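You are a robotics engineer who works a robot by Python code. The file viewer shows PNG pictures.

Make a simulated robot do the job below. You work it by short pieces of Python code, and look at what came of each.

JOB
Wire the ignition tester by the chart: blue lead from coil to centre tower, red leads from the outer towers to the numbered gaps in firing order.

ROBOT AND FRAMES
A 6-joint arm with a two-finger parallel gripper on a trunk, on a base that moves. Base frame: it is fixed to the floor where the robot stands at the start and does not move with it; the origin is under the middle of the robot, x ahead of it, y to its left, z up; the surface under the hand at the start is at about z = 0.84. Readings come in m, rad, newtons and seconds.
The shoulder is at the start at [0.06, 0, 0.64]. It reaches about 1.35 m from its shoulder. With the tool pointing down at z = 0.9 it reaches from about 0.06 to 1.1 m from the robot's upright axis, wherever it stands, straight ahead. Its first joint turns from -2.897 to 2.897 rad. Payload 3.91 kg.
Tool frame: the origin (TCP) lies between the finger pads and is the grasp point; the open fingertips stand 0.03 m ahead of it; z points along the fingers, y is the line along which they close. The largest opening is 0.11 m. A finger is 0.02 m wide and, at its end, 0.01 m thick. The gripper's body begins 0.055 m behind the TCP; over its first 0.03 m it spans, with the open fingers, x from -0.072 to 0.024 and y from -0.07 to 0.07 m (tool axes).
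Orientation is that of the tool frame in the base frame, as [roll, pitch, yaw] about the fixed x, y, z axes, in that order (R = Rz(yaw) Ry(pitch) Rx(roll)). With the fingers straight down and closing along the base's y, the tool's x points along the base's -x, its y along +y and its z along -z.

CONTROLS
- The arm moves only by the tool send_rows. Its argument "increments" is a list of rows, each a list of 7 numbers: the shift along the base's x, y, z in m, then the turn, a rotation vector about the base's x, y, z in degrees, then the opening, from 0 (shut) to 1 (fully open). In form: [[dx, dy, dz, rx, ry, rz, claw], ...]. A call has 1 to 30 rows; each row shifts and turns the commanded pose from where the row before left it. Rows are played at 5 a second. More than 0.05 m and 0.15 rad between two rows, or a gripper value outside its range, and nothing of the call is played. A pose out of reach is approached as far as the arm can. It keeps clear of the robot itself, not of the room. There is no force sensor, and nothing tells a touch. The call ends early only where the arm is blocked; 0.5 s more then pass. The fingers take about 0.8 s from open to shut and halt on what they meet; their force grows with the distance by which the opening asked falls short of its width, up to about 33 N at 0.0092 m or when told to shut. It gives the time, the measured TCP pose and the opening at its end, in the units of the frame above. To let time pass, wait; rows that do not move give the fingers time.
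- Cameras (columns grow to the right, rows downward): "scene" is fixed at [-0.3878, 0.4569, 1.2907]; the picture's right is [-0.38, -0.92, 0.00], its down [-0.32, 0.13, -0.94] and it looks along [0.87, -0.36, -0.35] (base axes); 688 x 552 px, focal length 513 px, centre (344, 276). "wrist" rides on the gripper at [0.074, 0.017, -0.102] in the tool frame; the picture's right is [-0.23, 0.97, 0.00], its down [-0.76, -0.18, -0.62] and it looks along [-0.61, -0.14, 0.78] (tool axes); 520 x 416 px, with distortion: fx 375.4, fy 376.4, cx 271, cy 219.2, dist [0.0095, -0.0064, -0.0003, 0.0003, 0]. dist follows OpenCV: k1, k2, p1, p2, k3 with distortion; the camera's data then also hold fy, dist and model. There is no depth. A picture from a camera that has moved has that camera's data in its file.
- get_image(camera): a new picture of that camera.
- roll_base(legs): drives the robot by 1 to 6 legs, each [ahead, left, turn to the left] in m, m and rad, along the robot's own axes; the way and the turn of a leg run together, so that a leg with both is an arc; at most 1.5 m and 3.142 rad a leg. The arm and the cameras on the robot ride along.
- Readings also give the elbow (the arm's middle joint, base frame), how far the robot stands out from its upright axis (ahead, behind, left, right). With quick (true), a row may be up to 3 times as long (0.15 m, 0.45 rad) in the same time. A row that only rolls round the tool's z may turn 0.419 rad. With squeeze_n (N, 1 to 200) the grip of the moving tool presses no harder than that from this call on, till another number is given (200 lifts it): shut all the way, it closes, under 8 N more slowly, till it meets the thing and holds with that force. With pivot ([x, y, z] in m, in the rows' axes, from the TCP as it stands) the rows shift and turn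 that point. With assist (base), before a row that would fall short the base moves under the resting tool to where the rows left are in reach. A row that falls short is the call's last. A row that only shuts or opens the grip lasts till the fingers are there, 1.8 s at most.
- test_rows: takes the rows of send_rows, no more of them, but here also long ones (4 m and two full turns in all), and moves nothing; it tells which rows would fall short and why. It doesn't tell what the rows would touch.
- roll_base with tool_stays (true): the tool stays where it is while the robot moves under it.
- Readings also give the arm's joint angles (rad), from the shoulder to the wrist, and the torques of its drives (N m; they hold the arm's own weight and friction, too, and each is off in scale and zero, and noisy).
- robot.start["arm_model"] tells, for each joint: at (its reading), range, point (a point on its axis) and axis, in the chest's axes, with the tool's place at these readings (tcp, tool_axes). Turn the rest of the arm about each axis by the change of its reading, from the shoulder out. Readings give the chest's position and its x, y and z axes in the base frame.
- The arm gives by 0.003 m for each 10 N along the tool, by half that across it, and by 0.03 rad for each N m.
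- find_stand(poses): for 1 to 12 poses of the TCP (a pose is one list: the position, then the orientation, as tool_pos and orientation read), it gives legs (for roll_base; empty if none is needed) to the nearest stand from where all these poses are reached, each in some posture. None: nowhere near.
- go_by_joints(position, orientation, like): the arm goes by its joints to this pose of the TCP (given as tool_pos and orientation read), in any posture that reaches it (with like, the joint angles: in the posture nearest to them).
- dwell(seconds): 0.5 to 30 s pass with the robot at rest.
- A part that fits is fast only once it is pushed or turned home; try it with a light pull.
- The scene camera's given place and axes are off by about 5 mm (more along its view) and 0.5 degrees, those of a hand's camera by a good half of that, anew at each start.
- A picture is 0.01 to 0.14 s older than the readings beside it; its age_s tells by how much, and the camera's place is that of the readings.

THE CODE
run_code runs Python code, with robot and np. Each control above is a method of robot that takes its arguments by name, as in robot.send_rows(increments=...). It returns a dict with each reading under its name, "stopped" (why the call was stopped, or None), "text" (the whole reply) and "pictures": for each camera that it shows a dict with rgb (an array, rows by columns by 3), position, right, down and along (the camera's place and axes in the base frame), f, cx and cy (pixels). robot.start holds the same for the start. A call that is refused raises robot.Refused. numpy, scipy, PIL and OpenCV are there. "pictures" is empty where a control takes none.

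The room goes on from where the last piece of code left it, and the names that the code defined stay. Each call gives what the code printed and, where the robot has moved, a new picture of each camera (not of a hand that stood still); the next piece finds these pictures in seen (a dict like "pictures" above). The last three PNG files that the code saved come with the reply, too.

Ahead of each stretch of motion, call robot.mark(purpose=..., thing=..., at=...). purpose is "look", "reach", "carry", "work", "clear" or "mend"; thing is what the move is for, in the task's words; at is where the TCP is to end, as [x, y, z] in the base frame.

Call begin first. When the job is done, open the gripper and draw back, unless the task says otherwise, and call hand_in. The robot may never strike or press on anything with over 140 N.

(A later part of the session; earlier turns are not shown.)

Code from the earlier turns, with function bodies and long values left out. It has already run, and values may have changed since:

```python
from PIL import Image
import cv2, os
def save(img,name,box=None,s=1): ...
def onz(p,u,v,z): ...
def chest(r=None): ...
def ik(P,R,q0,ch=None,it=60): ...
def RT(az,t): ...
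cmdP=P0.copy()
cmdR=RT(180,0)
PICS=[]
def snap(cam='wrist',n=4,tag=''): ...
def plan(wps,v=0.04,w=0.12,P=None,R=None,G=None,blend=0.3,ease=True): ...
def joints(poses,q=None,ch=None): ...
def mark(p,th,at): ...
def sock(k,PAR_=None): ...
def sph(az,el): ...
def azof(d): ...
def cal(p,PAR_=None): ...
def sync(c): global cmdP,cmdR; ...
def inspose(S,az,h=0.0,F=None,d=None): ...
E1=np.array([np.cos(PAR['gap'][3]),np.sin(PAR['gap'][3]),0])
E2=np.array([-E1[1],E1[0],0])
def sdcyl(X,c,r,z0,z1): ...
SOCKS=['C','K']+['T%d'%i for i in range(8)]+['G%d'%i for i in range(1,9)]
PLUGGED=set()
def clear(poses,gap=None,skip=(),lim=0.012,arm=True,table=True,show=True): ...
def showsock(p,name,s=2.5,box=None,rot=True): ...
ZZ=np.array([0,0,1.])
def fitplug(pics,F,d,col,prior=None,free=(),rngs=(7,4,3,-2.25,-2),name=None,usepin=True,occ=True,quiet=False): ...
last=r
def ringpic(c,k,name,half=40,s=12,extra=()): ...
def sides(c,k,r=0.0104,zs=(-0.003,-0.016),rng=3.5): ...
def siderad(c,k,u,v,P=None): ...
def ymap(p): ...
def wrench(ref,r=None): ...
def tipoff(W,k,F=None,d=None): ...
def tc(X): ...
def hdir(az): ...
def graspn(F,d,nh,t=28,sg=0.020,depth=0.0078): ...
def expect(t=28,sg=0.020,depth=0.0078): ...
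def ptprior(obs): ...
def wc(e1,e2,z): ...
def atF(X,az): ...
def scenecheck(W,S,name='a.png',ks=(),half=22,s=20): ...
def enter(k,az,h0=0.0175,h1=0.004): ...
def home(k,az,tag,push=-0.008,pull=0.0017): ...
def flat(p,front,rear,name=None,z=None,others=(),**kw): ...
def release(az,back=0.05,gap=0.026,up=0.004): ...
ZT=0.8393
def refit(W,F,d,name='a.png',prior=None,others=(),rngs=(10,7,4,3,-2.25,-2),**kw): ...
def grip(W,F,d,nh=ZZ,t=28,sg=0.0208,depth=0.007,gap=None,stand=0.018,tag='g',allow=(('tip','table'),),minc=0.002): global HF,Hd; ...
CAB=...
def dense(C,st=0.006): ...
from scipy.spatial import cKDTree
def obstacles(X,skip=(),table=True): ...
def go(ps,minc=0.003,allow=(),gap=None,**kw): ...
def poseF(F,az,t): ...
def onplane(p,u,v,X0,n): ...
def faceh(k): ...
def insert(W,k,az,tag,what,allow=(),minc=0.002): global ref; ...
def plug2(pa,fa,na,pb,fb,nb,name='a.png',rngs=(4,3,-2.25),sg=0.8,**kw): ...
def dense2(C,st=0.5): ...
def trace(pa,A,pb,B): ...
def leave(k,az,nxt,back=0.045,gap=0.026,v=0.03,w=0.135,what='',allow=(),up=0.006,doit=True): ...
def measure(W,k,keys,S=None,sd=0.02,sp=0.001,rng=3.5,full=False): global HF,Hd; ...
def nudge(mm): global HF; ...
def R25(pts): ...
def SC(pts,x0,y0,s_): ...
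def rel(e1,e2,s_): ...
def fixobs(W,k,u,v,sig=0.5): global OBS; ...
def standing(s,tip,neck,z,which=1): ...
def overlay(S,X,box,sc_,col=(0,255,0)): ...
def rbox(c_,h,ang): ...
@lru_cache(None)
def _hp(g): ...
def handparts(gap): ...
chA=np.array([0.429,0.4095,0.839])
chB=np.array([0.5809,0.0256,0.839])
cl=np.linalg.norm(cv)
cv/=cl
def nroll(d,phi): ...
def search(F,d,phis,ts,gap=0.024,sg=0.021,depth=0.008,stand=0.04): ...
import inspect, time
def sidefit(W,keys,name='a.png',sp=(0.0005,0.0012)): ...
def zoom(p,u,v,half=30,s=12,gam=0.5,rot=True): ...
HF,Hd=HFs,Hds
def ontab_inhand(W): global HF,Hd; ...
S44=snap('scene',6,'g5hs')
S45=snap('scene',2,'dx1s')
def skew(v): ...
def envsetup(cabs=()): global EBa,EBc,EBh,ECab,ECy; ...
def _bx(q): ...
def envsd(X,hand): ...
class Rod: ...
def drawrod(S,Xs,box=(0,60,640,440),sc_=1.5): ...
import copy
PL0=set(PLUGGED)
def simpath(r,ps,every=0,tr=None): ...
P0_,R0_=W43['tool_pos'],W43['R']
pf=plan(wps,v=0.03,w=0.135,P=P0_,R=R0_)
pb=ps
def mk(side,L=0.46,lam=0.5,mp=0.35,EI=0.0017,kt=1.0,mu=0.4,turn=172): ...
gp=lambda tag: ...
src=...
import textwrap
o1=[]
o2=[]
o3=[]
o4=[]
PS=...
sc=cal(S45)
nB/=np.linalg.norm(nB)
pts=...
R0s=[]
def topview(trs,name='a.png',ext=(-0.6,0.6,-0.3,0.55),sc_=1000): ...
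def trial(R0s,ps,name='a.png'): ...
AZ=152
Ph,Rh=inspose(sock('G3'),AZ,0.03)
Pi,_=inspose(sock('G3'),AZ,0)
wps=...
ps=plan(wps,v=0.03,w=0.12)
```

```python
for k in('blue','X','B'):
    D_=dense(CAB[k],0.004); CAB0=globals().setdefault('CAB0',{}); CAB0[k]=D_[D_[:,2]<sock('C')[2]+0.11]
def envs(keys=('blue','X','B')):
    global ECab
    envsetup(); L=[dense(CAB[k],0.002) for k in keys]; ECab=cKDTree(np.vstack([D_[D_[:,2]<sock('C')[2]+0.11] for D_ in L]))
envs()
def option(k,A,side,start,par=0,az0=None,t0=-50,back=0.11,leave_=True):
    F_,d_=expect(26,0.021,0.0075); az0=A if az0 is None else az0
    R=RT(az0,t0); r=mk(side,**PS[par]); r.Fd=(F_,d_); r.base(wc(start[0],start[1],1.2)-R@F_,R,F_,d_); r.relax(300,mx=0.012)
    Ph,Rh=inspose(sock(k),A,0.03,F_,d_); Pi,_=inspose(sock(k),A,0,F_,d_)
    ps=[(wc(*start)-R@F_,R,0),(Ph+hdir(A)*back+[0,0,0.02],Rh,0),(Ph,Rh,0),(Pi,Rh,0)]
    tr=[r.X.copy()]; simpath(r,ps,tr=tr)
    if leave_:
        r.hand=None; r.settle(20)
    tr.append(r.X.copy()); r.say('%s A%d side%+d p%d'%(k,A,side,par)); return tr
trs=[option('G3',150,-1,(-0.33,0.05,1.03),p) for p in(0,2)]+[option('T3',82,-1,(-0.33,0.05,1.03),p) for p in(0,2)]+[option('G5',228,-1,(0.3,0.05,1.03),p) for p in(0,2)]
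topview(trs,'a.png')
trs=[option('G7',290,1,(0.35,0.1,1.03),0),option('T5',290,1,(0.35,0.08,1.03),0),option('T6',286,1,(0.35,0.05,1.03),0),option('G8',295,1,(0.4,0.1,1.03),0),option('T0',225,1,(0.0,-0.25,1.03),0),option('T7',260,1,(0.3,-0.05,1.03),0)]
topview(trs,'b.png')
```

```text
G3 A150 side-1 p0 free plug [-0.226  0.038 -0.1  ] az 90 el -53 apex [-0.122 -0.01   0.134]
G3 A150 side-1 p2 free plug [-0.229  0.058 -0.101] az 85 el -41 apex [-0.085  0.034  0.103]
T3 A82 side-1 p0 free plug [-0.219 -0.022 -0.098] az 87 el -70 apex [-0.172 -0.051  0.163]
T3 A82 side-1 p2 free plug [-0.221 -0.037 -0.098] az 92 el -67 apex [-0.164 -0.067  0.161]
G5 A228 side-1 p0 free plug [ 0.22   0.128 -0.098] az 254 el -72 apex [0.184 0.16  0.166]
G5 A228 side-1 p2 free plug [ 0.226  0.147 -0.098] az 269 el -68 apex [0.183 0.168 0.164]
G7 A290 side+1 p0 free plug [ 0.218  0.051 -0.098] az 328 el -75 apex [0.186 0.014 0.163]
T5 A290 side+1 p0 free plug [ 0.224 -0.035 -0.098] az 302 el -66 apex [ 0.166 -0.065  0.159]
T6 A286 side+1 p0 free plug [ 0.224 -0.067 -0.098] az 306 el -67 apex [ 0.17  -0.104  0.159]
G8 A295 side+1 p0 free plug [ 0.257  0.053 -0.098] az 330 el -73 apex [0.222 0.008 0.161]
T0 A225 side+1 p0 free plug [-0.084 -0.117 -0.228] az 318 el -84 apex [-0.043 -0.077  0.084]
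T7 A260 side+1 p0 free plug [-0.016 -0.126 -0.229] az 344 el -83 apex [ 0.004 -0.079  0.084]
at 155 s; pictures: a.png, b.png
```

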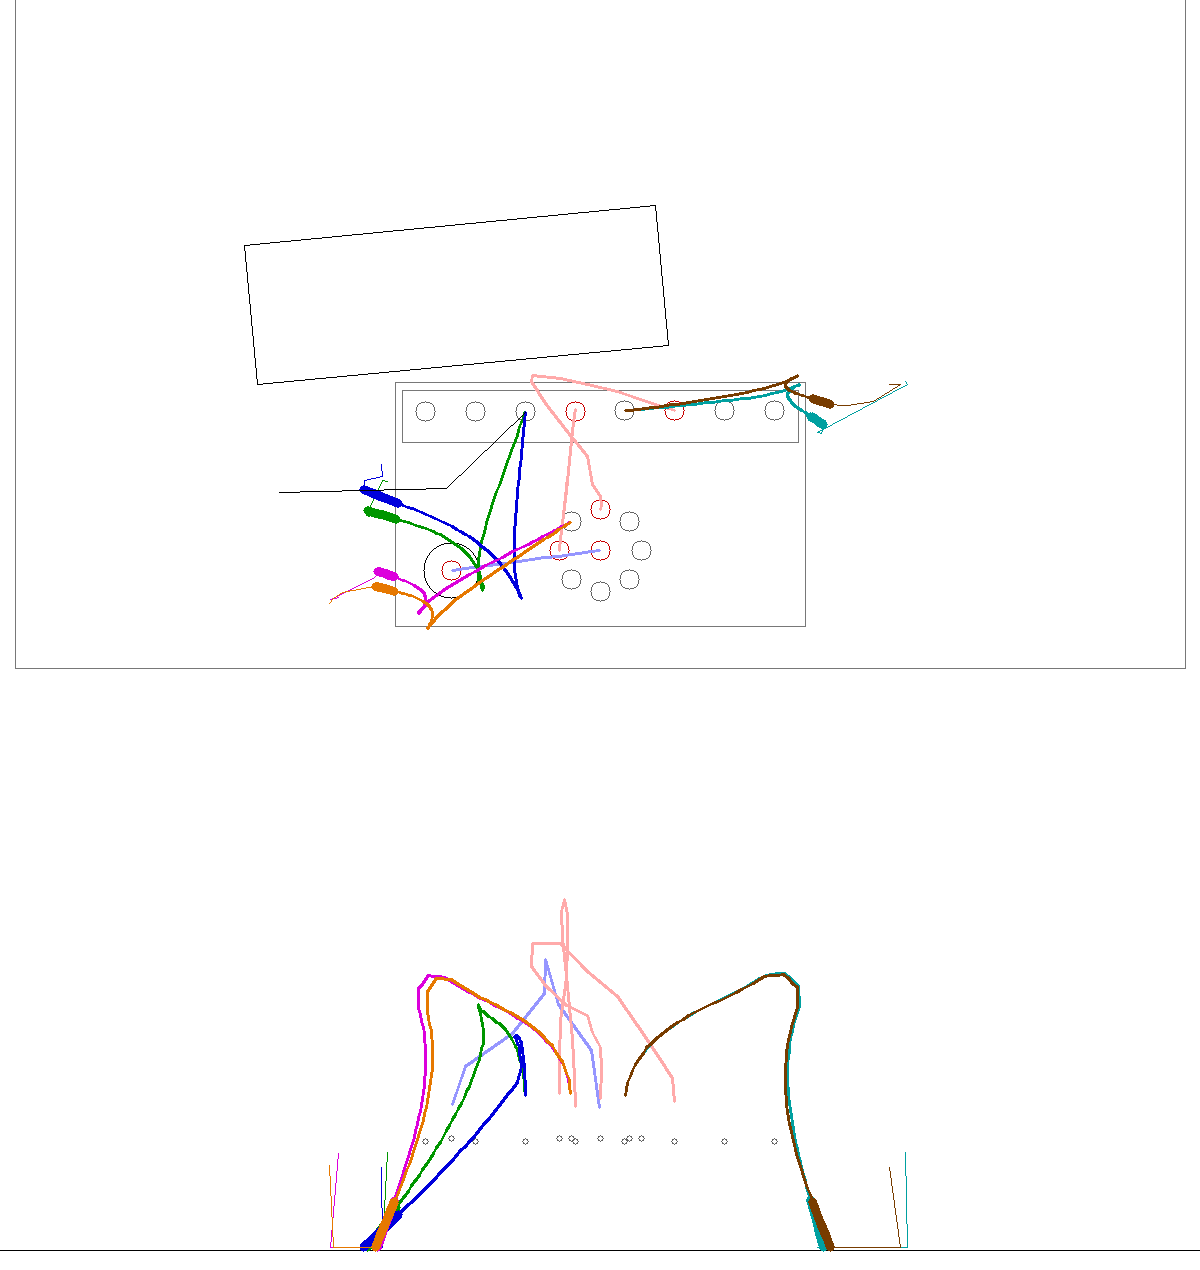

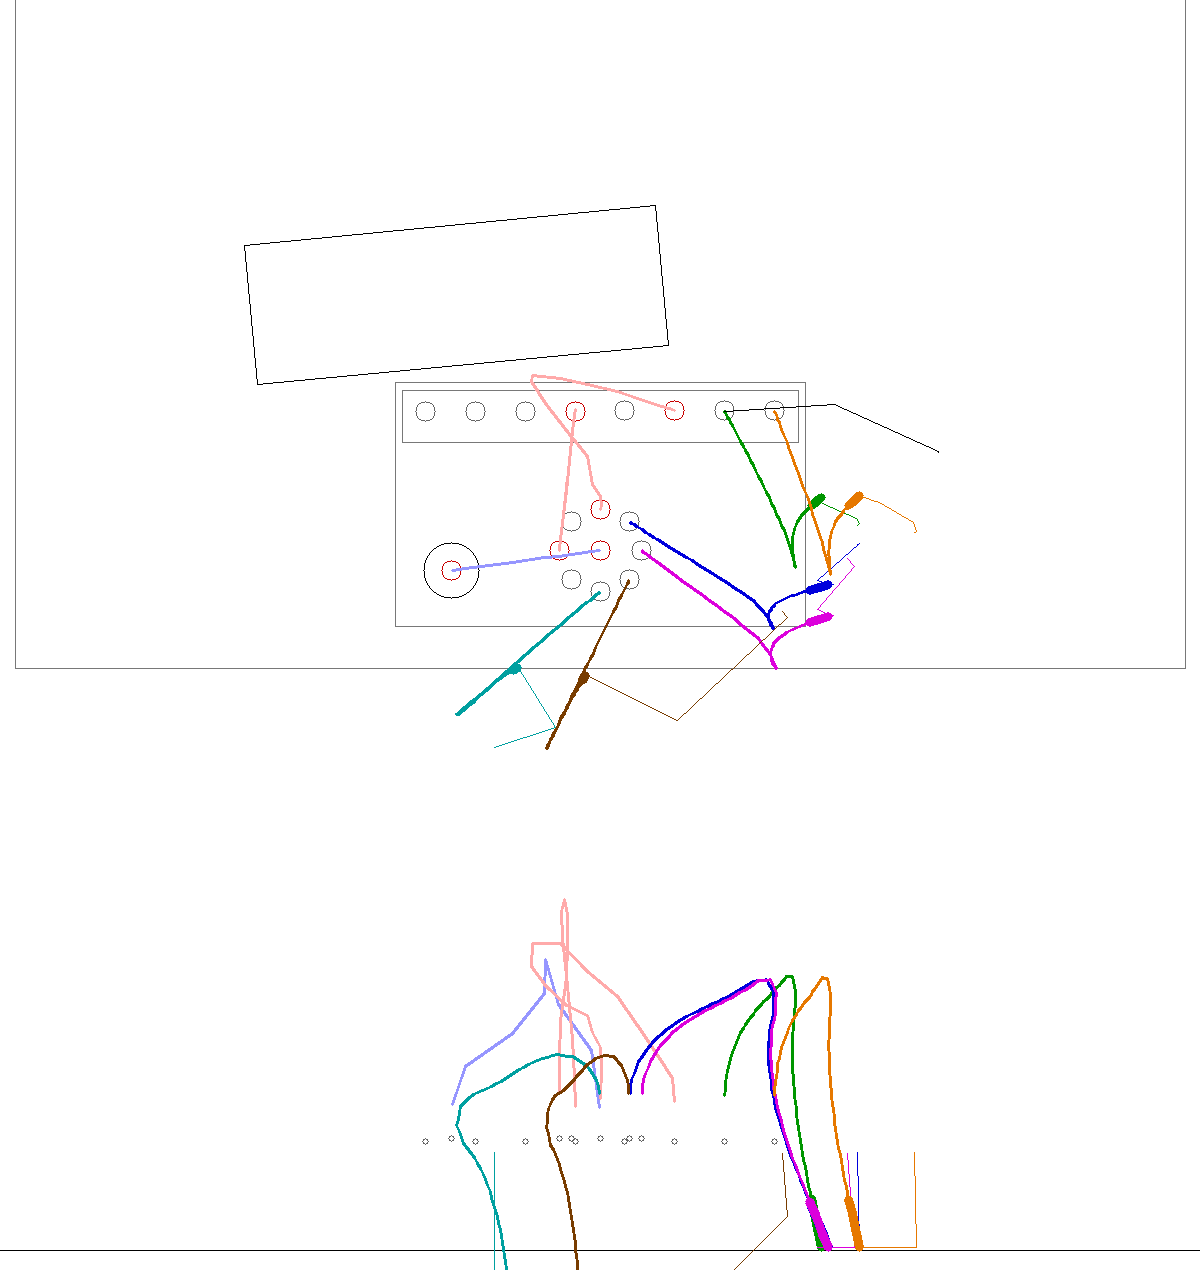

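```python
def opts(k,azs,ts=None,gap=0.024,n=7,depth=0.0076):
    global HF,Hd
    HFs,Hds=HF.copy(),Hd.copy()
    for t in (ts or [None]):
        if t: HF,Hd=expect(t,0.021,depth)
        for az in azs:
            ps=[(*inspose(sock(k),az,h),g) for h,g in((0.03,0),(0,0),(0,gap/0.11))]
            b=clear(ps,lim=0.02,show=False); q0=np.radians([10,-5,115,60,60,-90]) if az>200 else np.radians([-25,-20,130,-70,45,90])
            print(k,t,az,np.degrees(joints(ps,q=q0)[1]).round(0),', '.join('%s-%s %.0f'%(h,o,m*1000) for (h,o),(m,i) in sorted([x for x in b.items() if x[0]!=('tip',k)],key=lambda x:x[1][0])[:n]))
    HF,Hd=HFs,Hds
opts('T5',[280,288,295,302])
PLUGGED.add('T5'); opts('G5',[230,234,238,242],[28,34,38],gap=0.023); PLUGGED.discard('T5')
AZ=292; Ph,Rh=inspose(sock('T5'),AZ,0.03); Pi,_=inspose(sock('T5'),AZ,0)
wps=[(*poseF(wc(0.37,0.07,1.12),165,-10),0),(*poseF(wc(0.39,0.08,1.13),230,-38),0),(*poseF(wc(0.35,0.09,1.06),285,-55),0),(Ph+hdir(AZ)*0.13+[0,0,0.025],Rh,0),(Ph,Rh,0),(Pi,Rh,0)]
ps=plan(wps,v=0.03,w=0.12); print(len(ps)); clear(ps,lim=0.015); print(np.degrees(joints(ps)).round(0)[::4])
rs,trs=trial(R0s,ps)
```

```text
T5 None 280 [  18.    4.  108.   55.  103. -123.] tip-T6 6, tip-plugC 12, tip-plugT4 14, finger-T6 15, tip-C 19, tip-~X 19
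T5 None 288 [  17.    6.  105.   51.  109. -126.] tip-T6 5, tip-plugT4 13, tip-plugC 15, finger-T6 15, tip-~X 18, tip-T4 20
T5 None 295 [  15.    8.  103.   48.  113. -129.] tip-T6 4, tip-plugT4 11, tip-~X 16, finger-T6 16, tip-plugC 17, tip-T4 18
T5 None 302 [  14.   10.  101.   45.  117. -133.] tip-T6 4, tip-plugT4 9, tip-~X 14, tip-T4 16, finger-T6 18, tip-plugC 20
G5 28 230 [ 12.  -4. 116.  70.  55. -99.] body-plugT5 -3, finger-plugG6 5, body-~X 8, finger-~X 11, body-plugT4 11, tip-plugG6 12, finger-G6 16
G5 28 234 [  12.   -3.  115.   70.   60. -100.] body-plugT5 -0, finger-plugG6 3, finger-~X 9, tip-plugG6 10, body-~X 13, finger-G6 16, body-plugT4 17
G5 28 238 [  13.   -2.  114.   69.   63. -102.] finger-plugG6 1, body-plugT5 2, finger-~X 7, tip-plugG6 10, finger-G6 16, orange-~X 17, tip-G6 17
G5 28 242 [  13.   -0.  112.   68.   67. -104.] finger-plugG6 -1, finger-~X 4, body-plugT5 8, tip-plugG6 9, orange-~X 16, finger-G6 16, tip-~X 17
G5 34 230 [ 10.  -4. 114.  62.  55. -91.] body-plugT5 -2, finger-plugG6 5, body-~X 7, orange-~X 10, finger-~X 10, body-plugT4 11, tip-plugG6 12
G5 34 234 [ 11.  -3. 113.  61.  59. -94.] body-plugT5 -0, finger-plugG6 3, finger-~X 8, orange-~X 9, tip-plugG6 10, body-~X 11, body-plugT4 17
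G5 34 238 [ 12.  -2. 112.  61.  63. -96.] finger-plugG6 1, body-plugT5 6, finger-~X 6, orange-~X 9, tip-plugG6 9, body-~X 15, tip-~X 18
G5 34 242 [ 12.  -1. 110.  60.  66. -98.] finger-plugG6 -1, finger-~X 4, orange-~X 8, tip-plugG6 9, body-plugT5 12, tip-~X 17, finger-G6 19
G5 38 230 [ 10.  -4. 112.  56.  55. -87.] body-plugT5 1, orange-~X 3, finger-plugG6 5, body-~X 6, finger-~X 9, tip-plugG6 12, body-plugT4 12
G5 38 234 [ 10.  -3. 111.  56.  59. -90.] body-plugT5 1, orange-~X 3, finger-plugG6 3, finger-~X 8, body-~X 10, tip-plugG6 10, body-plugT4 18
G5 38 238 [ 11.  -2. 110.  56.  62. -92.] finger-plugG6 1, orange-~X 2, finger-~X 6, body-plugT5 6, tip-plugG6 9, body-~X 14, tip-~X 18
G5 38 242 [ 11.  -1. 109.  56.  66. -95.] finger-plugG6 0, orange-~X 1, finger-~X 4, tip-plugG6 9, body-plugT5 12, tip-~X 17, body-~X 18
40
close: tip-T5 3.9@39, tip-T6 6.5@39, tip-plugT4 11.8@39
[[  24.   16.   76.   11.  102.   37.]
 [  23.   15.   69.    4.   98.   13.]
 [  25.   13.   65.    3.   91.  -12.]
 [  29.   12.   68.   17.   86.  -40.]
 [  33.   14.   67.   32.   89.  -68.]
 [  35.   19.   64.   42.  102.  -91.]
 [  34.   25.   61.   46.  119. -109.]
 [  30.   24.   68.   46.  126. -122.]
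 [  25.   16.   85.   47.  123. -126.]
 [  19.    9.   98.   49.  116. -126.]]
 free plug [ 0.228 -0.035 -0.099] az 311 el -57 apex [ 0.128 -0.089  0.143]
 free plug [ 0.23  -0.008 -0.101] az 320 el -43 apex [ 0.119 -0.108  0.116]
 free plug [ 0.227 -0.004 -0.1  ] az 324 el -51 apex [ 0.131 -0.093  0.131]
at 155 s; pictures: a.png
```

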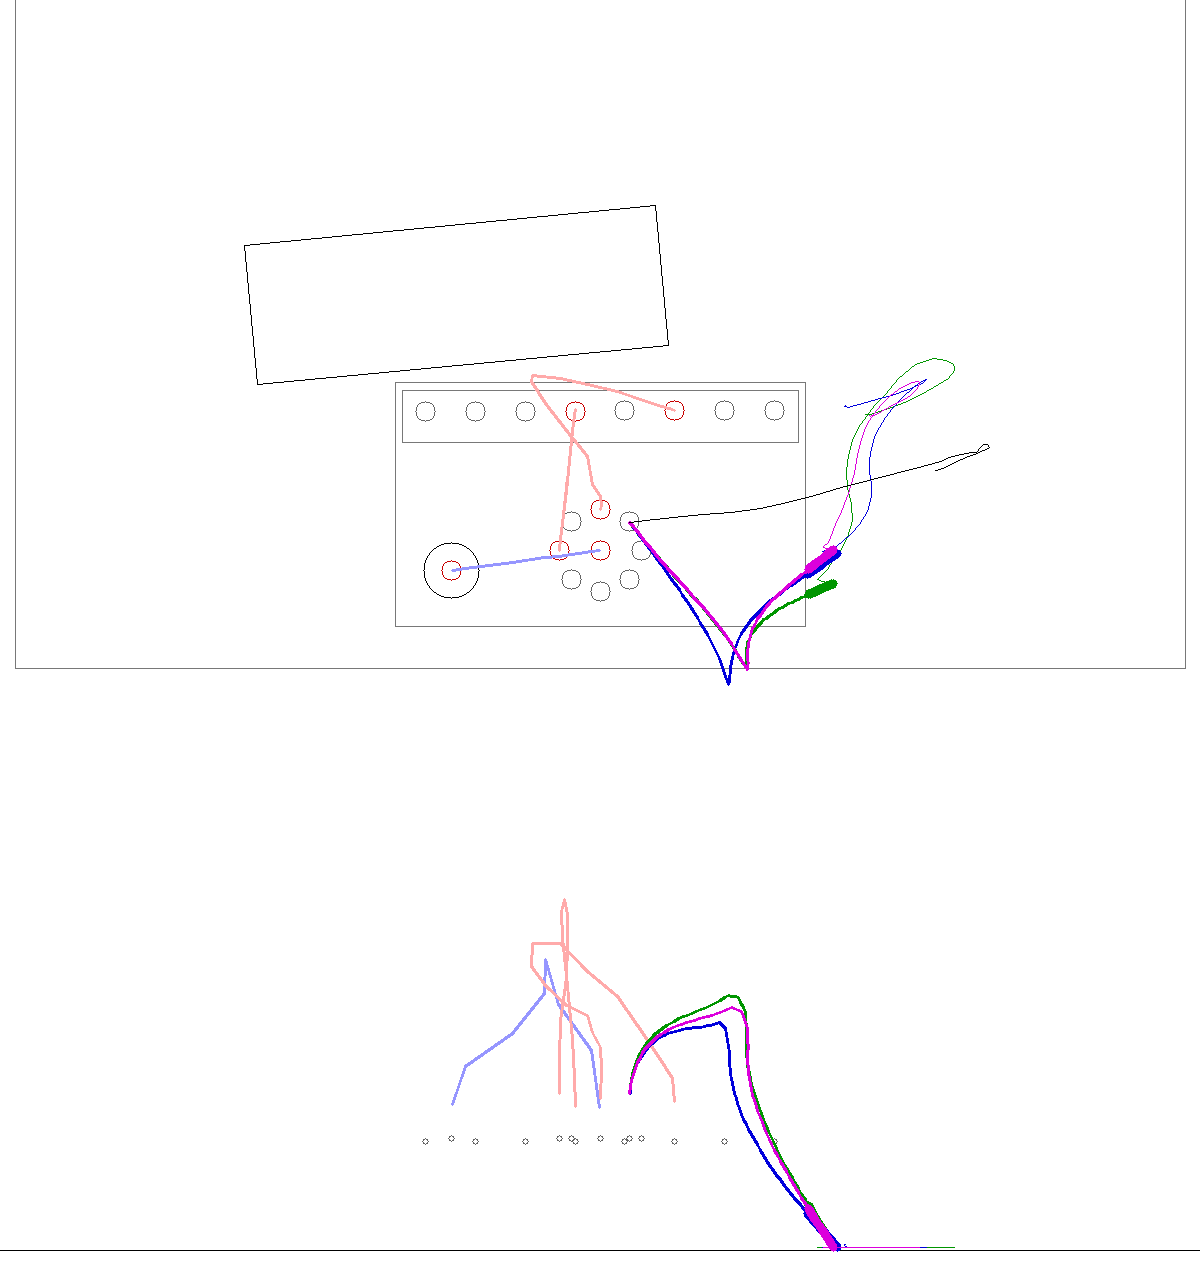

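```python
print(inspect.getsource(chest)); print(last['text'])
ch0=chest(); print(ch0)
```

```text
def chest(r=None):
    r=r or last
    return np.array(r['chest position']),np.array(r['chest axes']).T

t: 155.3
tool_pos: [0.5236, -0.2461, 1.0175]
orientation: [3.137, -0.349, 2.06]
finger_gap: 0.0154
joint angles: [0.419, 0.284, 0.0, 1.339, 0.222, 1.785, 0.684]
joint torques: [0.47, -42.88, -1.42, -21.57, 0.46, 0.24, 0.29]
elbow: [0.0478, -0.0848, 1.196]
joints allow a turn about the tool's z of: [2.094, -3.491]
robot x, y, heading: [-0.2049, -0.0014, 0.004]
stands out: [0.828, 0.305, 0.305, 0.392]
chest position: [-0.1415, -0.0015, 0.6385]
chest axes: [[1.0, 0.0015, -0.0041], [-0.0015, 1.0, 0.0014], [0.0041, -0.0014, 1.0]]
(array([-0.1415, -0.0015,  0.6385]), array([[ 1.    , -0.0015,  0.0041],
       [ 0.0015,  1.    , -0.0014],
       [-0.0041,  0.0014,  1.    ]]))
at 155 s; pictures: none, as the robot has not moved
```

```python
def chat(x,y): return (np.array([x+0.0634,y,0.6385]),ch0[1])
def seed(P,R,ch):
    best=None
    for q4,q6 in((0,0),(60,-90),(-60,90),(0,150),(0,-150),(50,-150)):
        v=P-ch[0]; q,e=ik(P,R,np.radians([-np.degrees(np.arctan2(v[1],v[0])),10,95,q4,70,q6]),ch)
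        q=(q+np.pi)%(2*np.pi)-np.pi
        if e<1e-3 and q[4]>0 and q[2]>0: return q
    return np.full(6,np.nan)
F_,d_=expect(26,0.021,0.0075)
poses={'T5@300':inspose(sock('T5'),300,0,F_,d_),'T5 appr':(wc(0.33,0.1,1.06),RT(290,-52)),'pick free':graspn(wc(0.228,-0.02,0.85),sph(315,-50),ZZ,32)[:2],'G5@238':inspose(sock('G5'),238,0,F_,d_),
 'E':graspn(np.array([0.69,-0.34,0.848]),hdir(30),ZZ,26)[:2],'G7@286':inspose(sock('G7'),286,0,F_,d_),'T6@270':inspose(sock('T6'),270,0,F_,d_),'T1@160':inspose(sock('T1'),160,0,F_,d_),'T1@200':inspose(sock('T1'),200,0,F_,d_),'T7@240':inspose(sock('T7'),240,0,F_,d_),
 'hy':graspn(np.array([0.82,-0.01,0.848]),hdir(92),ZZ,26)[:2],'hx':graspn(np.array([0.9,-0.1,0.848]),hdir(0),ZZ,26)[:2],'h-40':graspn(np.array([0.86,-0.26,0.848]),hdir(-40),ZZ,26)[:2]}
for k,(P,R) in poses.items():
    print('%-10s'%k,*[np.degrees(seed(P,R,chat(*b))).round(0) for b in((-0.205,0),(-0.12,-0.25),(-0.06,-0.35))])
```

```text
T5@300     [  14.    9.  102.   45.  116. -132.] [  -8.   -0.  113.   58.   98. -120.] [ -20.   -3.  116.   62.   88. -114.]
T5 appr    [  29.   26.   64.   40.  125. -126.] [  13.    9.   89.   44.  110. -118.] [   5.    1.   98.   47.  103. -114.]
pick free  [ 37.  -1. 120.  52.  67.  70.] [ 13. -20. 137.  55.  51.  87.] [ -5. -27. 142.  52.  40. 103.]
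G5@238     [  13.   -2.  114.   71.   64. -104.] [-15. -10. 122.  76.  39. -95.] [-30. -11. 124.  76.  26. -88.]
E          [ 28.  25.  80.  25.  63. 112.] [ 13.   9. 103.  23.  51. 126.] [  5.   2. 111.  20.  47. 134.]
G7@286     [  19.   19.   88.   52.  111. -123.] [  -0.    7.  104.   60.   94. -116.] [ -10.    3.  110.   64.   85. -113.]
T6@270     [  22.   -1.  113.   57.   98. -120.] [  -5.  -13.  125.   67.   76. -108.] [ -20.  -17.  128.   70.   63. -102.]
T1@160     [-24. -27. 135. -70.  42.  88.] [-63. -15. 126. -68.  75. 107.] [-74.  -7. 120. -64.  84. 112.]
T1@200     [  4. -31. 137.  62.  24. -70.] [-50. -28. 135. -68.  30.  79.] [-68. -21. 131. -73.  45.  93.]
T7@240     [  25.  -14.  126.   67.   77. -108.] [-13. -27. 135.  71.  44. -89.] [-35. -29. 136.  64.  25. -74.]
hy         [ 7. 41. 53. 26. 90. 80.] [-8. 31. 71. 27. 77. 90.] [-15.  27.  77.  27.  71.  96.]
hx         [  6.  36.  62.   3.  56. 173.] [ -10.   28.   76.   -6.   50. -167.] [ -18.   24.   82.  -10.   50. -157.]
h-40       [  12.   36.   62.  -14.   59. -147.] [  -4.   25.   80.  -21.   57. -127.] [ -12.   21.   87.  -24.   58. -118.]
at 155 s; pictures: none, as the robot has not moved
```

```python
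mark('carry','red lead to the back-right tower (sixth in firing order)',inspose(sock('T5'),298,0)[0])
r=robot.roll_base(legs=[[0.085,-0.25,0.0]],tool_stays=True); last=r; print(r['text'])
W46=snap(tag='roll2'); sync(cal(W46)); S46=snap('scene',4,'roll2s')
save(S46['rgb'],'b.png',(260,110,620,400),3)
```

```text
t: 161.1
tool_pos: [0.5248, -0.2422, 1.0176]
orientation: [3.138, -0.346, 2.059]
finger_gap: 0.0154
joint angles: [0.096, 0.03, 0.0, 1.658, 0.291, 1.641, 0.981]
joint torques: [1.38, -27.63, -1.43, -21.73, 0.54, 0.22, 0.21]
elbow: [0.0087, -0.2549, 1.2315]
robot x, y, heading: [-0.1158, -0.2516, 0.008]
stands out: [0.743, 0.305, 0.305, 0.305]
chest position: [-0.0546, -0.2473, 0.6396]
chest axes: [[1.0, 0.0016, -0.0033], [-0.0016, 1.0, 0.0003], [0.0033, -0.0003, 1.0]]
sync [1.3 2.6 1.9] [-0.01 -0.22 -0.1 ]
at 161 s; pictures: scene, wrist, b.png
```

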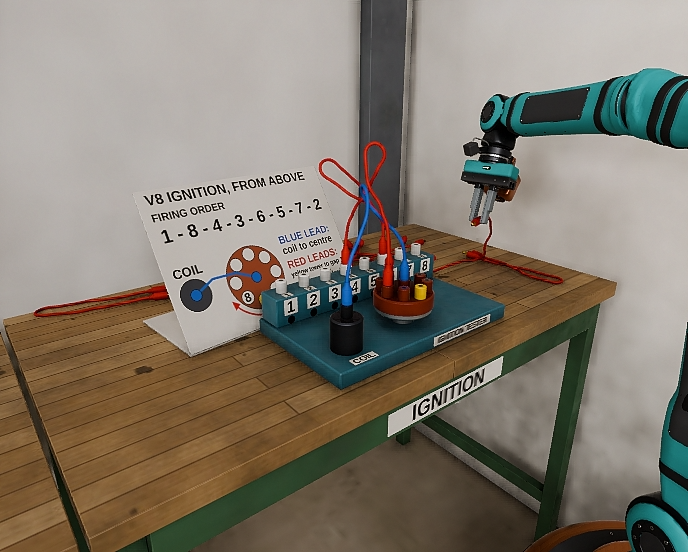

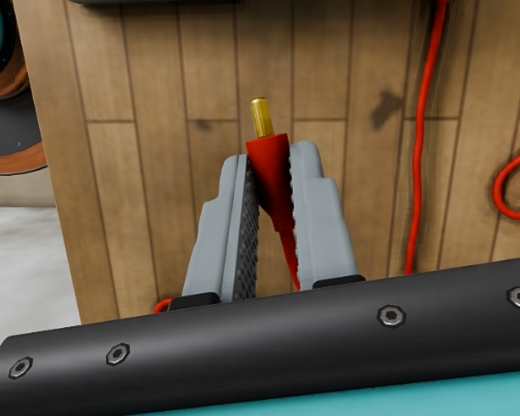

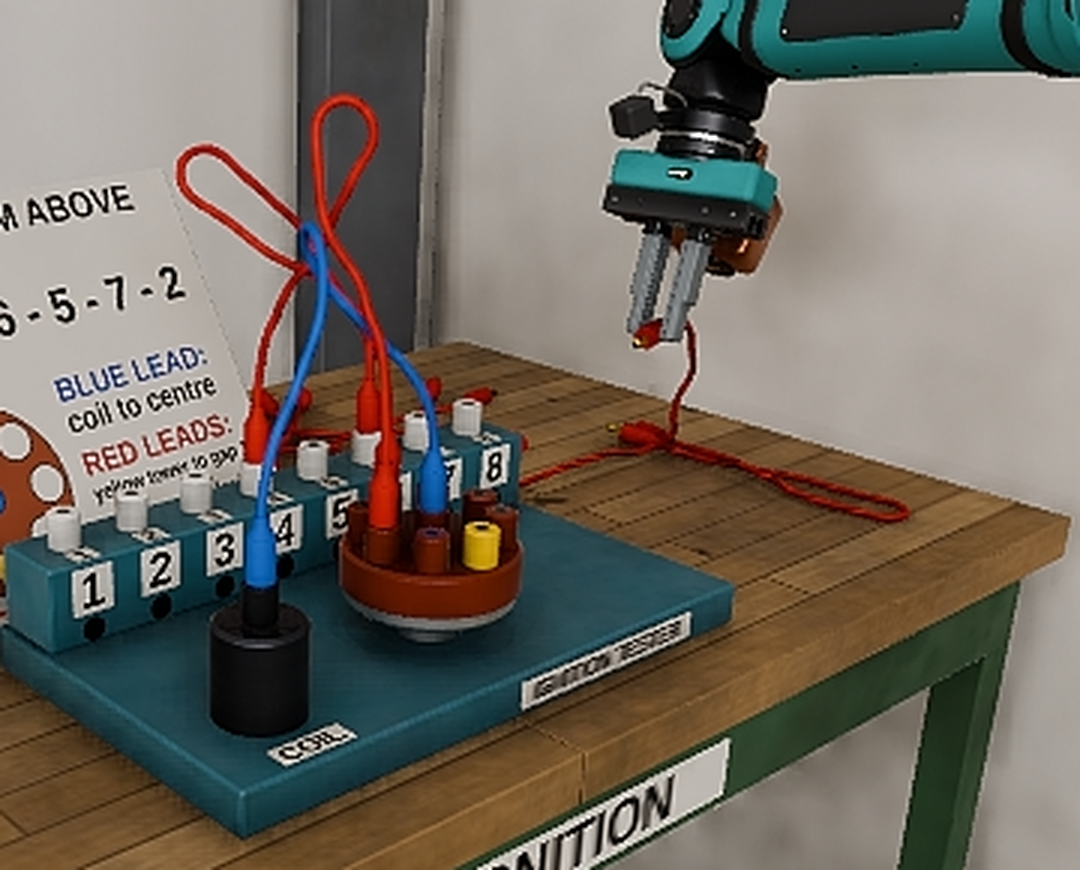

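```python
R0s=[]
for k in PS:
    r=mk(1,**k); mu=r.mu; r.mu=0.7; r.start(*poseF(wc(0.19,0.125,0.975),112,24)); r.base(*poseF(wc(0.19,0.125,0.975),112,24)); simpath(r,[(cmdP,cmdR,0)]); r.mu=mu; R0s.append(r); r.say('now')
AZ=298; Ph,Rh=inspose(sock('T5'),AZ,0.03); Pi,_=inspose(sock('T5'),AZ,0)
wps=[(*poseF(wc(0.37,0.07,1.13),150,0),0),(*poseF(wc(0.39,0.09,1.12),225,-35),0),(*poseF(wc(0.35,0.11,1.05),285,-52),0),(*poseF(wc(0.26,0.085,1.02),292,-58),0),(Ph+hdir(AZ)*0.10+[0,0,0.02],Rh,0),(Ph,Rh,0)]
ps=plan(wps,v=0.03,w=0.12); print(len(ps)); clear(ps,lim=0.015); print(np.degrees(joints(ps)).round(0)[::4], np.degrees(joints(ps))[:,4].max())
rs,trs=trial(R0s,ps+[(Pi,Rh,0)])
```

```text
now free plug [ 0.217  0.189 -0.105] az 99 el -7 apex [0.326 0.08  0.045]
now free plug [ 0.203  0.187 -0.104] az 97 el -3 apex [0.326 0.08  0.045]
now free plug [ 0.215  0.189 -0.105] az 99 el -6 apex [0.326 0.08  0.045]
39
close: tip-plugT4 13.8@38, tip-~X 14.8@38
[[   5.    2.   93.   15.   95.   54.]
 [   6.    2.   81.    3.   99.   31.]
 [   7.   -0.   81.    4.   90.    5.]
 [  11.   -3.   86.   14.   81.  -24.]
 [  16.   -4.   89.   27.   77.  -55.]
 [  18.   -0.   89.   40.   87.  -82.]
 [  18.    6.   87.   46.  102. -104.]
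 [  14.    8.   91.   48.  110. -117.]
 [   6.    4.  101.   53.  109. -119.]
 [  -4.   -0.  109.   57.  102. -118.]] 110.25457140334187
 free plug [ 0.226 -0.018 -0.099] az 317 el -58 apex [ 0.137 -0.078  0.146]
 free plug [ 0.229  0.008 -0.101] az 325 el -43 apex [ 0.127 -0.102  0.116]
 free plug [ 0.226  0.016 -0.1  ] az 331 el -51 apex [ 0.142 -0.082  0.132]
at 161 s; pictures: a.png
```

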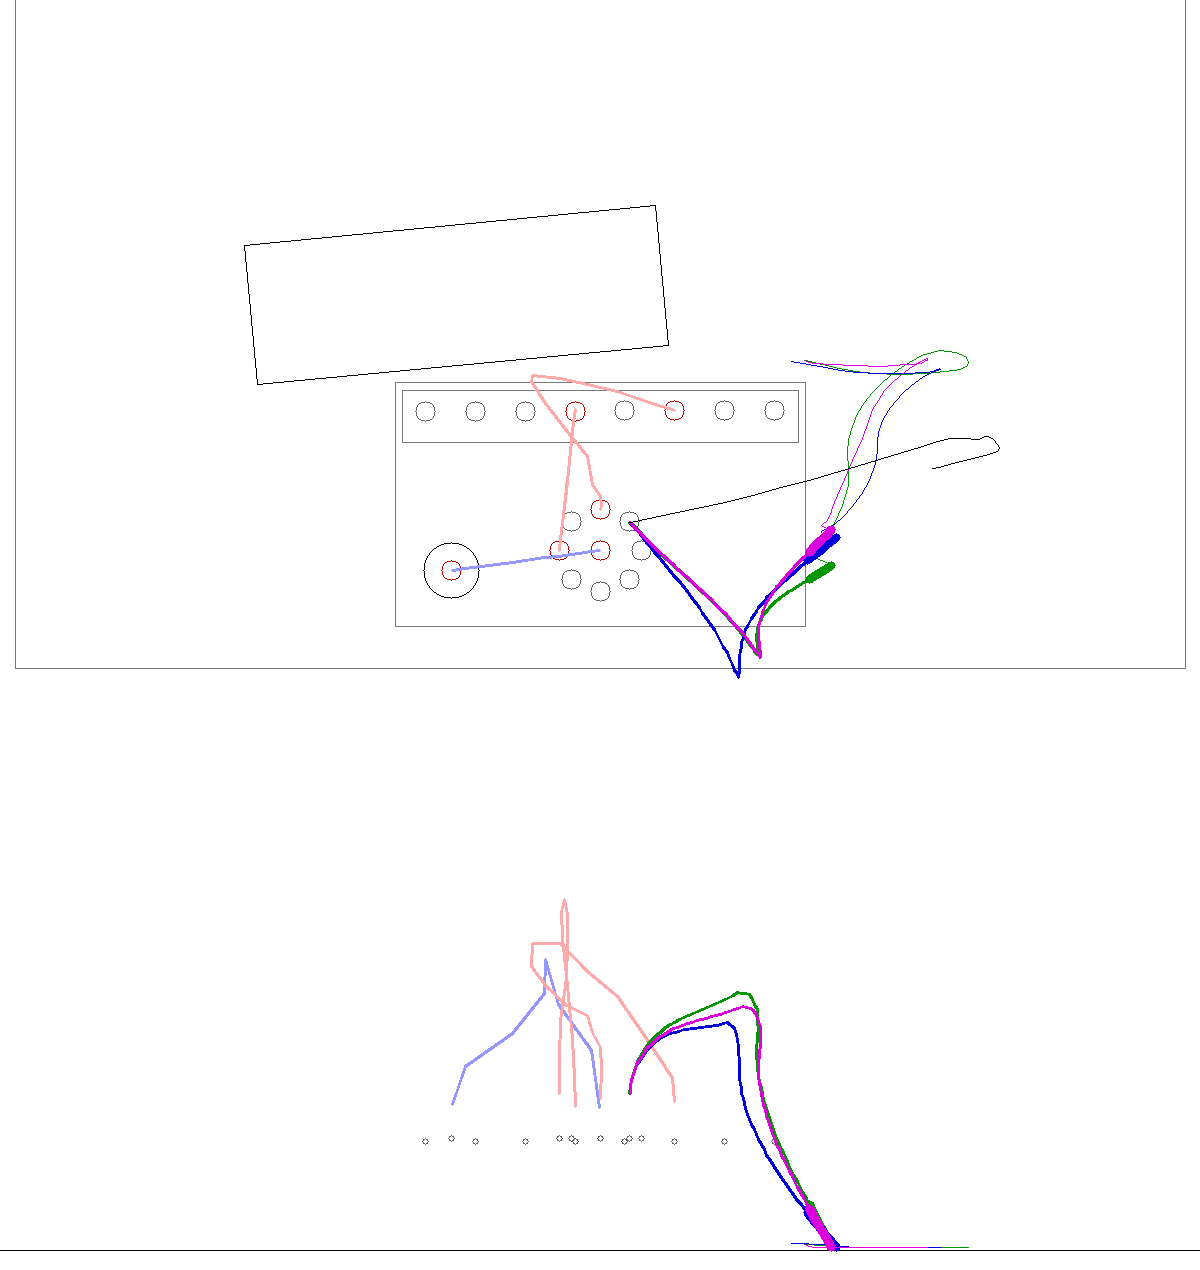

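```python
go(plan(wps[:3],v=0.03,w=0.12))
time.sleep(0.5)
W47=snap(n=2,tag='dx2'); S47=snap('scene',2,'dx2s')
save(S47['rgb'],'b.png',(300,80,660,400),3.5)
```

```text
close: 
t 167.1 stopped None pos [ 0.5723 -0.2884  1.0802] err mm [0.  0.7 0.1] rot err deg [0.12 0.09 0.13] gap 0.0154 q [  17.   10.   86.   46.  110. -115.]
at 167 s; pictures: scene, wrist, b.png
```

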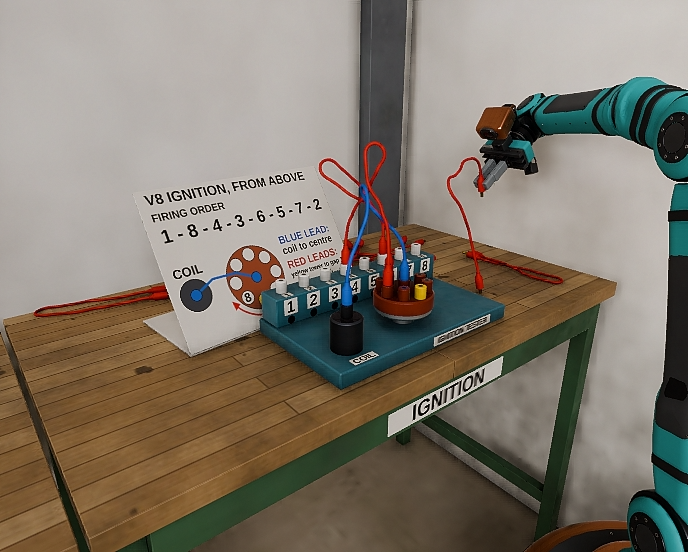

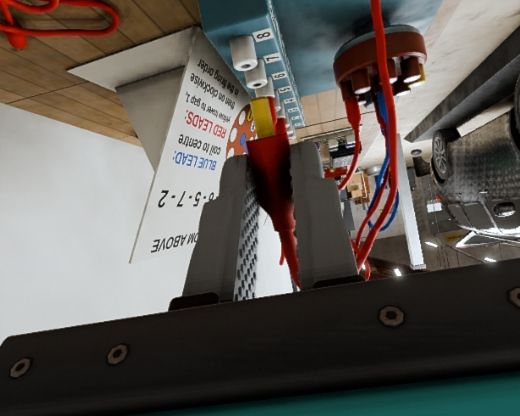

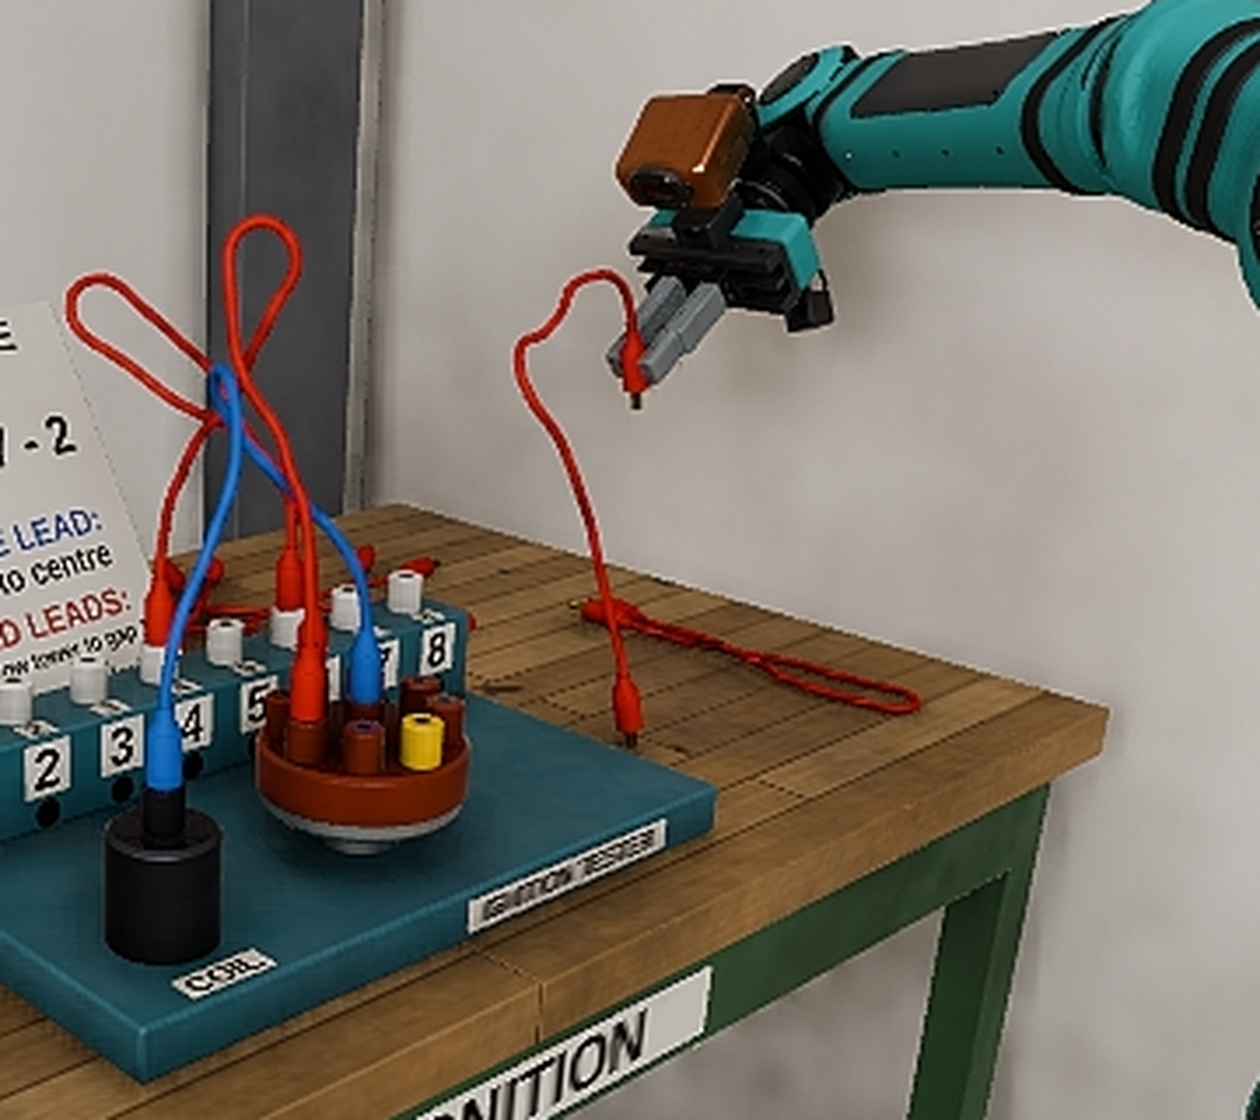

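```python
sc=cal(S47); print('tip',tc(onz(sc,*SC([(631,748)],300,80,3.5)[0],ZT)))
ps1=plan(wps[:3],v=0.03,w=0.12,P=W46['tool_pos'],R=W46['R'])
rs,trs=trial(R0s,ps1,name=None)
Image.fromarray(drawrod(S47,[r.X for r in rs],box=(380,100,600,330),sc_=4)).save('b.png')
ps=plan(wps[3:],v=0.025,w=0.1); print(len(ps))
rs2,trs=trial(rs,ps+[(Pi,Rh,0)],name=None)
```

```text
tip [ 0.275  0.031 -0.112]
 free plug [ 0.25   0.07  -0.098] az 334 el -76 apex [0.287 0.087 0.183]
 free plug [ 0.275  0.089 -0.098] az 333 el -67 apex [0.286 0.086 0.179]
 free plug [ 0.263  0.116 -0.098] az 339 el -66 apex [0.283 0.092 0.18 ]
15
 free plug [ 0.226 -0.018 -0.099] az 317 el -58 apex [ 0.137 -0.078  0.146]
 free plug [ 0.229  0.008 -0.101] az 326 el -43 apex [ 0.127 -0.102  0.116]
 free plug [ 0.226  0.017 -0.1  ] az 331 el -51 apex [ 0.142 -0.082  0.132]
at 167 s; pictures: b.png
```

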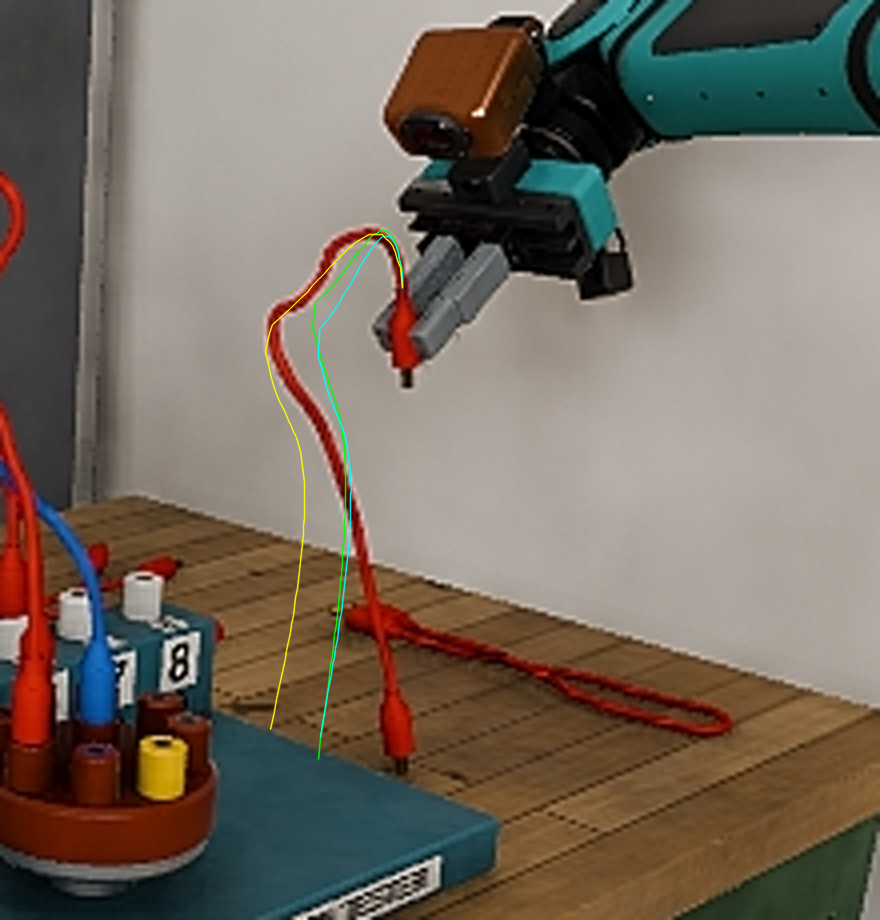

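```python
def natural(side,P,R,**k):
    r=mk(side,**k); r.Fd=(HF.copy(),Hd.copy()); r.base(P+[0,0,0.15],R); r.relax(300,mx=0.012); r.moveto(P,R); r.settle(5); return r
Rn=[natural(1,cmdP,cmdR,lam=0.5,mp=0.35,EI=e,mu=m,L=L,turn=170) for e,m,L in((0.0024,0.05,0.45),(0.0024,0.15,0.45),(0.0020,0.3,0.45))]
for r in Rn: r.say('nat')
Image.fromarray(drawrod(S47,[r.X for r in Rn],box=(380,100,600,330),sc_=3)).save('b.png')
for AZ in(298,306):
    Ph,Rh=inspose(sock('T5'),AZ,0.03); Pi,_=inspose(sock('T5'),AZ,0)
    w2=[(*poseF(wc(0.27,0.11,1.015),AZ-6,-56),0),(Ph+hdir(AZ)*0.10+[0,0,0.02],Rh,0),(Ph,Rh,0)]
    ps=plan(w2,v=0.025,w=0.1); print(AZ,len(ps),np.degrees(joints(ps))[:,4].max()); clear(ps+[(Pi,Rh,0.24)],lim=0.02)
    rs2,trs=trial(Rn,ps+[(Pi,Rh,0)],name=None)
    for r in rs2: r.hand=None; r.settle(30); r.say('   left')
```

```text
nat free plug [ 0.261  0.04  -0.097] az 314 el -79 apex [0.291 0.083 0.182]
nat free plug [ 0.258  0.041 -0.097] az 316 el -80 apex [0.29  0.083 0.182]
nat free plug [ 0.255  0.049 -0.098] az 321 el -79 apex [0.289 0.085 0.181]
298 15 110.13042537658265
close: tip-T6 4.0@15, tip-T5 5.2@15, tip-plugT4 10.1@15, tip-~X 14.8@14, finger-T6 16.9@15, tip-T4 17.4@15, tip-plugC 18.4@15
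 free plug [ 0.227 -0.032 -0.099] az 309 el -59 apex [ 0.136 -0.075  0.145]
 free plug [ 0.227 -0.018 -0.099] az 316 el -58 apex [ 0.138 -0.074  0.142]
 free plug [ 0.226  0.021 -0.1  ] az 333 el -51 apex [ 0.16  -0.06   0.132]
   left free plug [ 0.224 -0.028 -0.098] az 304 el -66 apex [ 0.167 -0.057  0.156]
   left free plug [ 0.224 -0.019 -0.098] az 309 el -66 apex [ 0.169 -0.055  0.155]
   left free plug [ 0.226  0.018 -0.1  ] az 329 el -54 apex [ 0.153 -0.059  0.138]
306 15 114.04817934438933
close: tip-T6 4.0@15, tip-T5 5.2@15, tip-plugT4 7.4@15, tip-~X 12.6@14, tip-T4 14.9@15, finger-T6 19.5@15
 free plug [ 0.225 -0.021 -0.099] az 312 el -62 apex [ 0.145 -0.061  0.149]
 free plug [ 0.225 -0.008 -0.099] az 318 el -61 apex [ 0.148 -0.06   0.147]
 free plug [ 0.226  0.024 -0.1  ] az 332 el -53 apex [ 0.151 -0.064  0.134]
   left free plug [ 0.223 -0.021 -0.098] az 305 el -68 apex [ 0.17  -0.051  0.157]
   left free plug [ 0.223 -0.011 -0.098] az 311 el -67 apex [ 0.172 -0.048  0.156]
   left free plug [ 0.226  0.021 -0.1  ] az 329 el -55 apex [ 0.155 -0.055  0.14 ]
at 167 s; pictures: b.png
```

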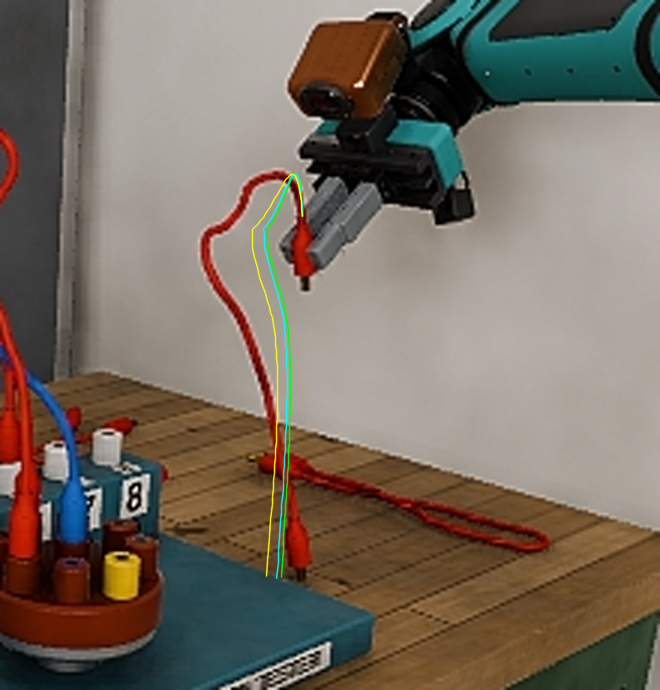

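```python
AZ=301; Ph,Rh=inspose(sock('T5'),AZ,0.03)
w2=[(*poseF(wc(0.27,0.105,1.015),AZ-8,-55),0),(Ph+hdir(AZ)*0.10+[0,0,0.018],Rh,0),(Ph,Rh,0)]
ps=plan(w2,v=0.024,w=0.1); go(ps); time.sleep(0.5)
W48=snap(tag='t5h'); S48=snap('scene',4,'t5hs')
showsock(cal(W48),'a.png',s=2.5,rot=True)
save(S48['rgb'],'b.png',(300,110,600,380),4)
```

```text
close: 
t 171.7 stopped None pos [ 0.4129 -0.0085  1.0053] err mm [-0.1 -2.2 -1.1] rot err deg [-0.23 -0.1   0.15] gap 0.0154 q [  -8.   -1.  110.   58.  101. -118.]
at 172 s; pictures: scene, wrist, a.png, b.png
```

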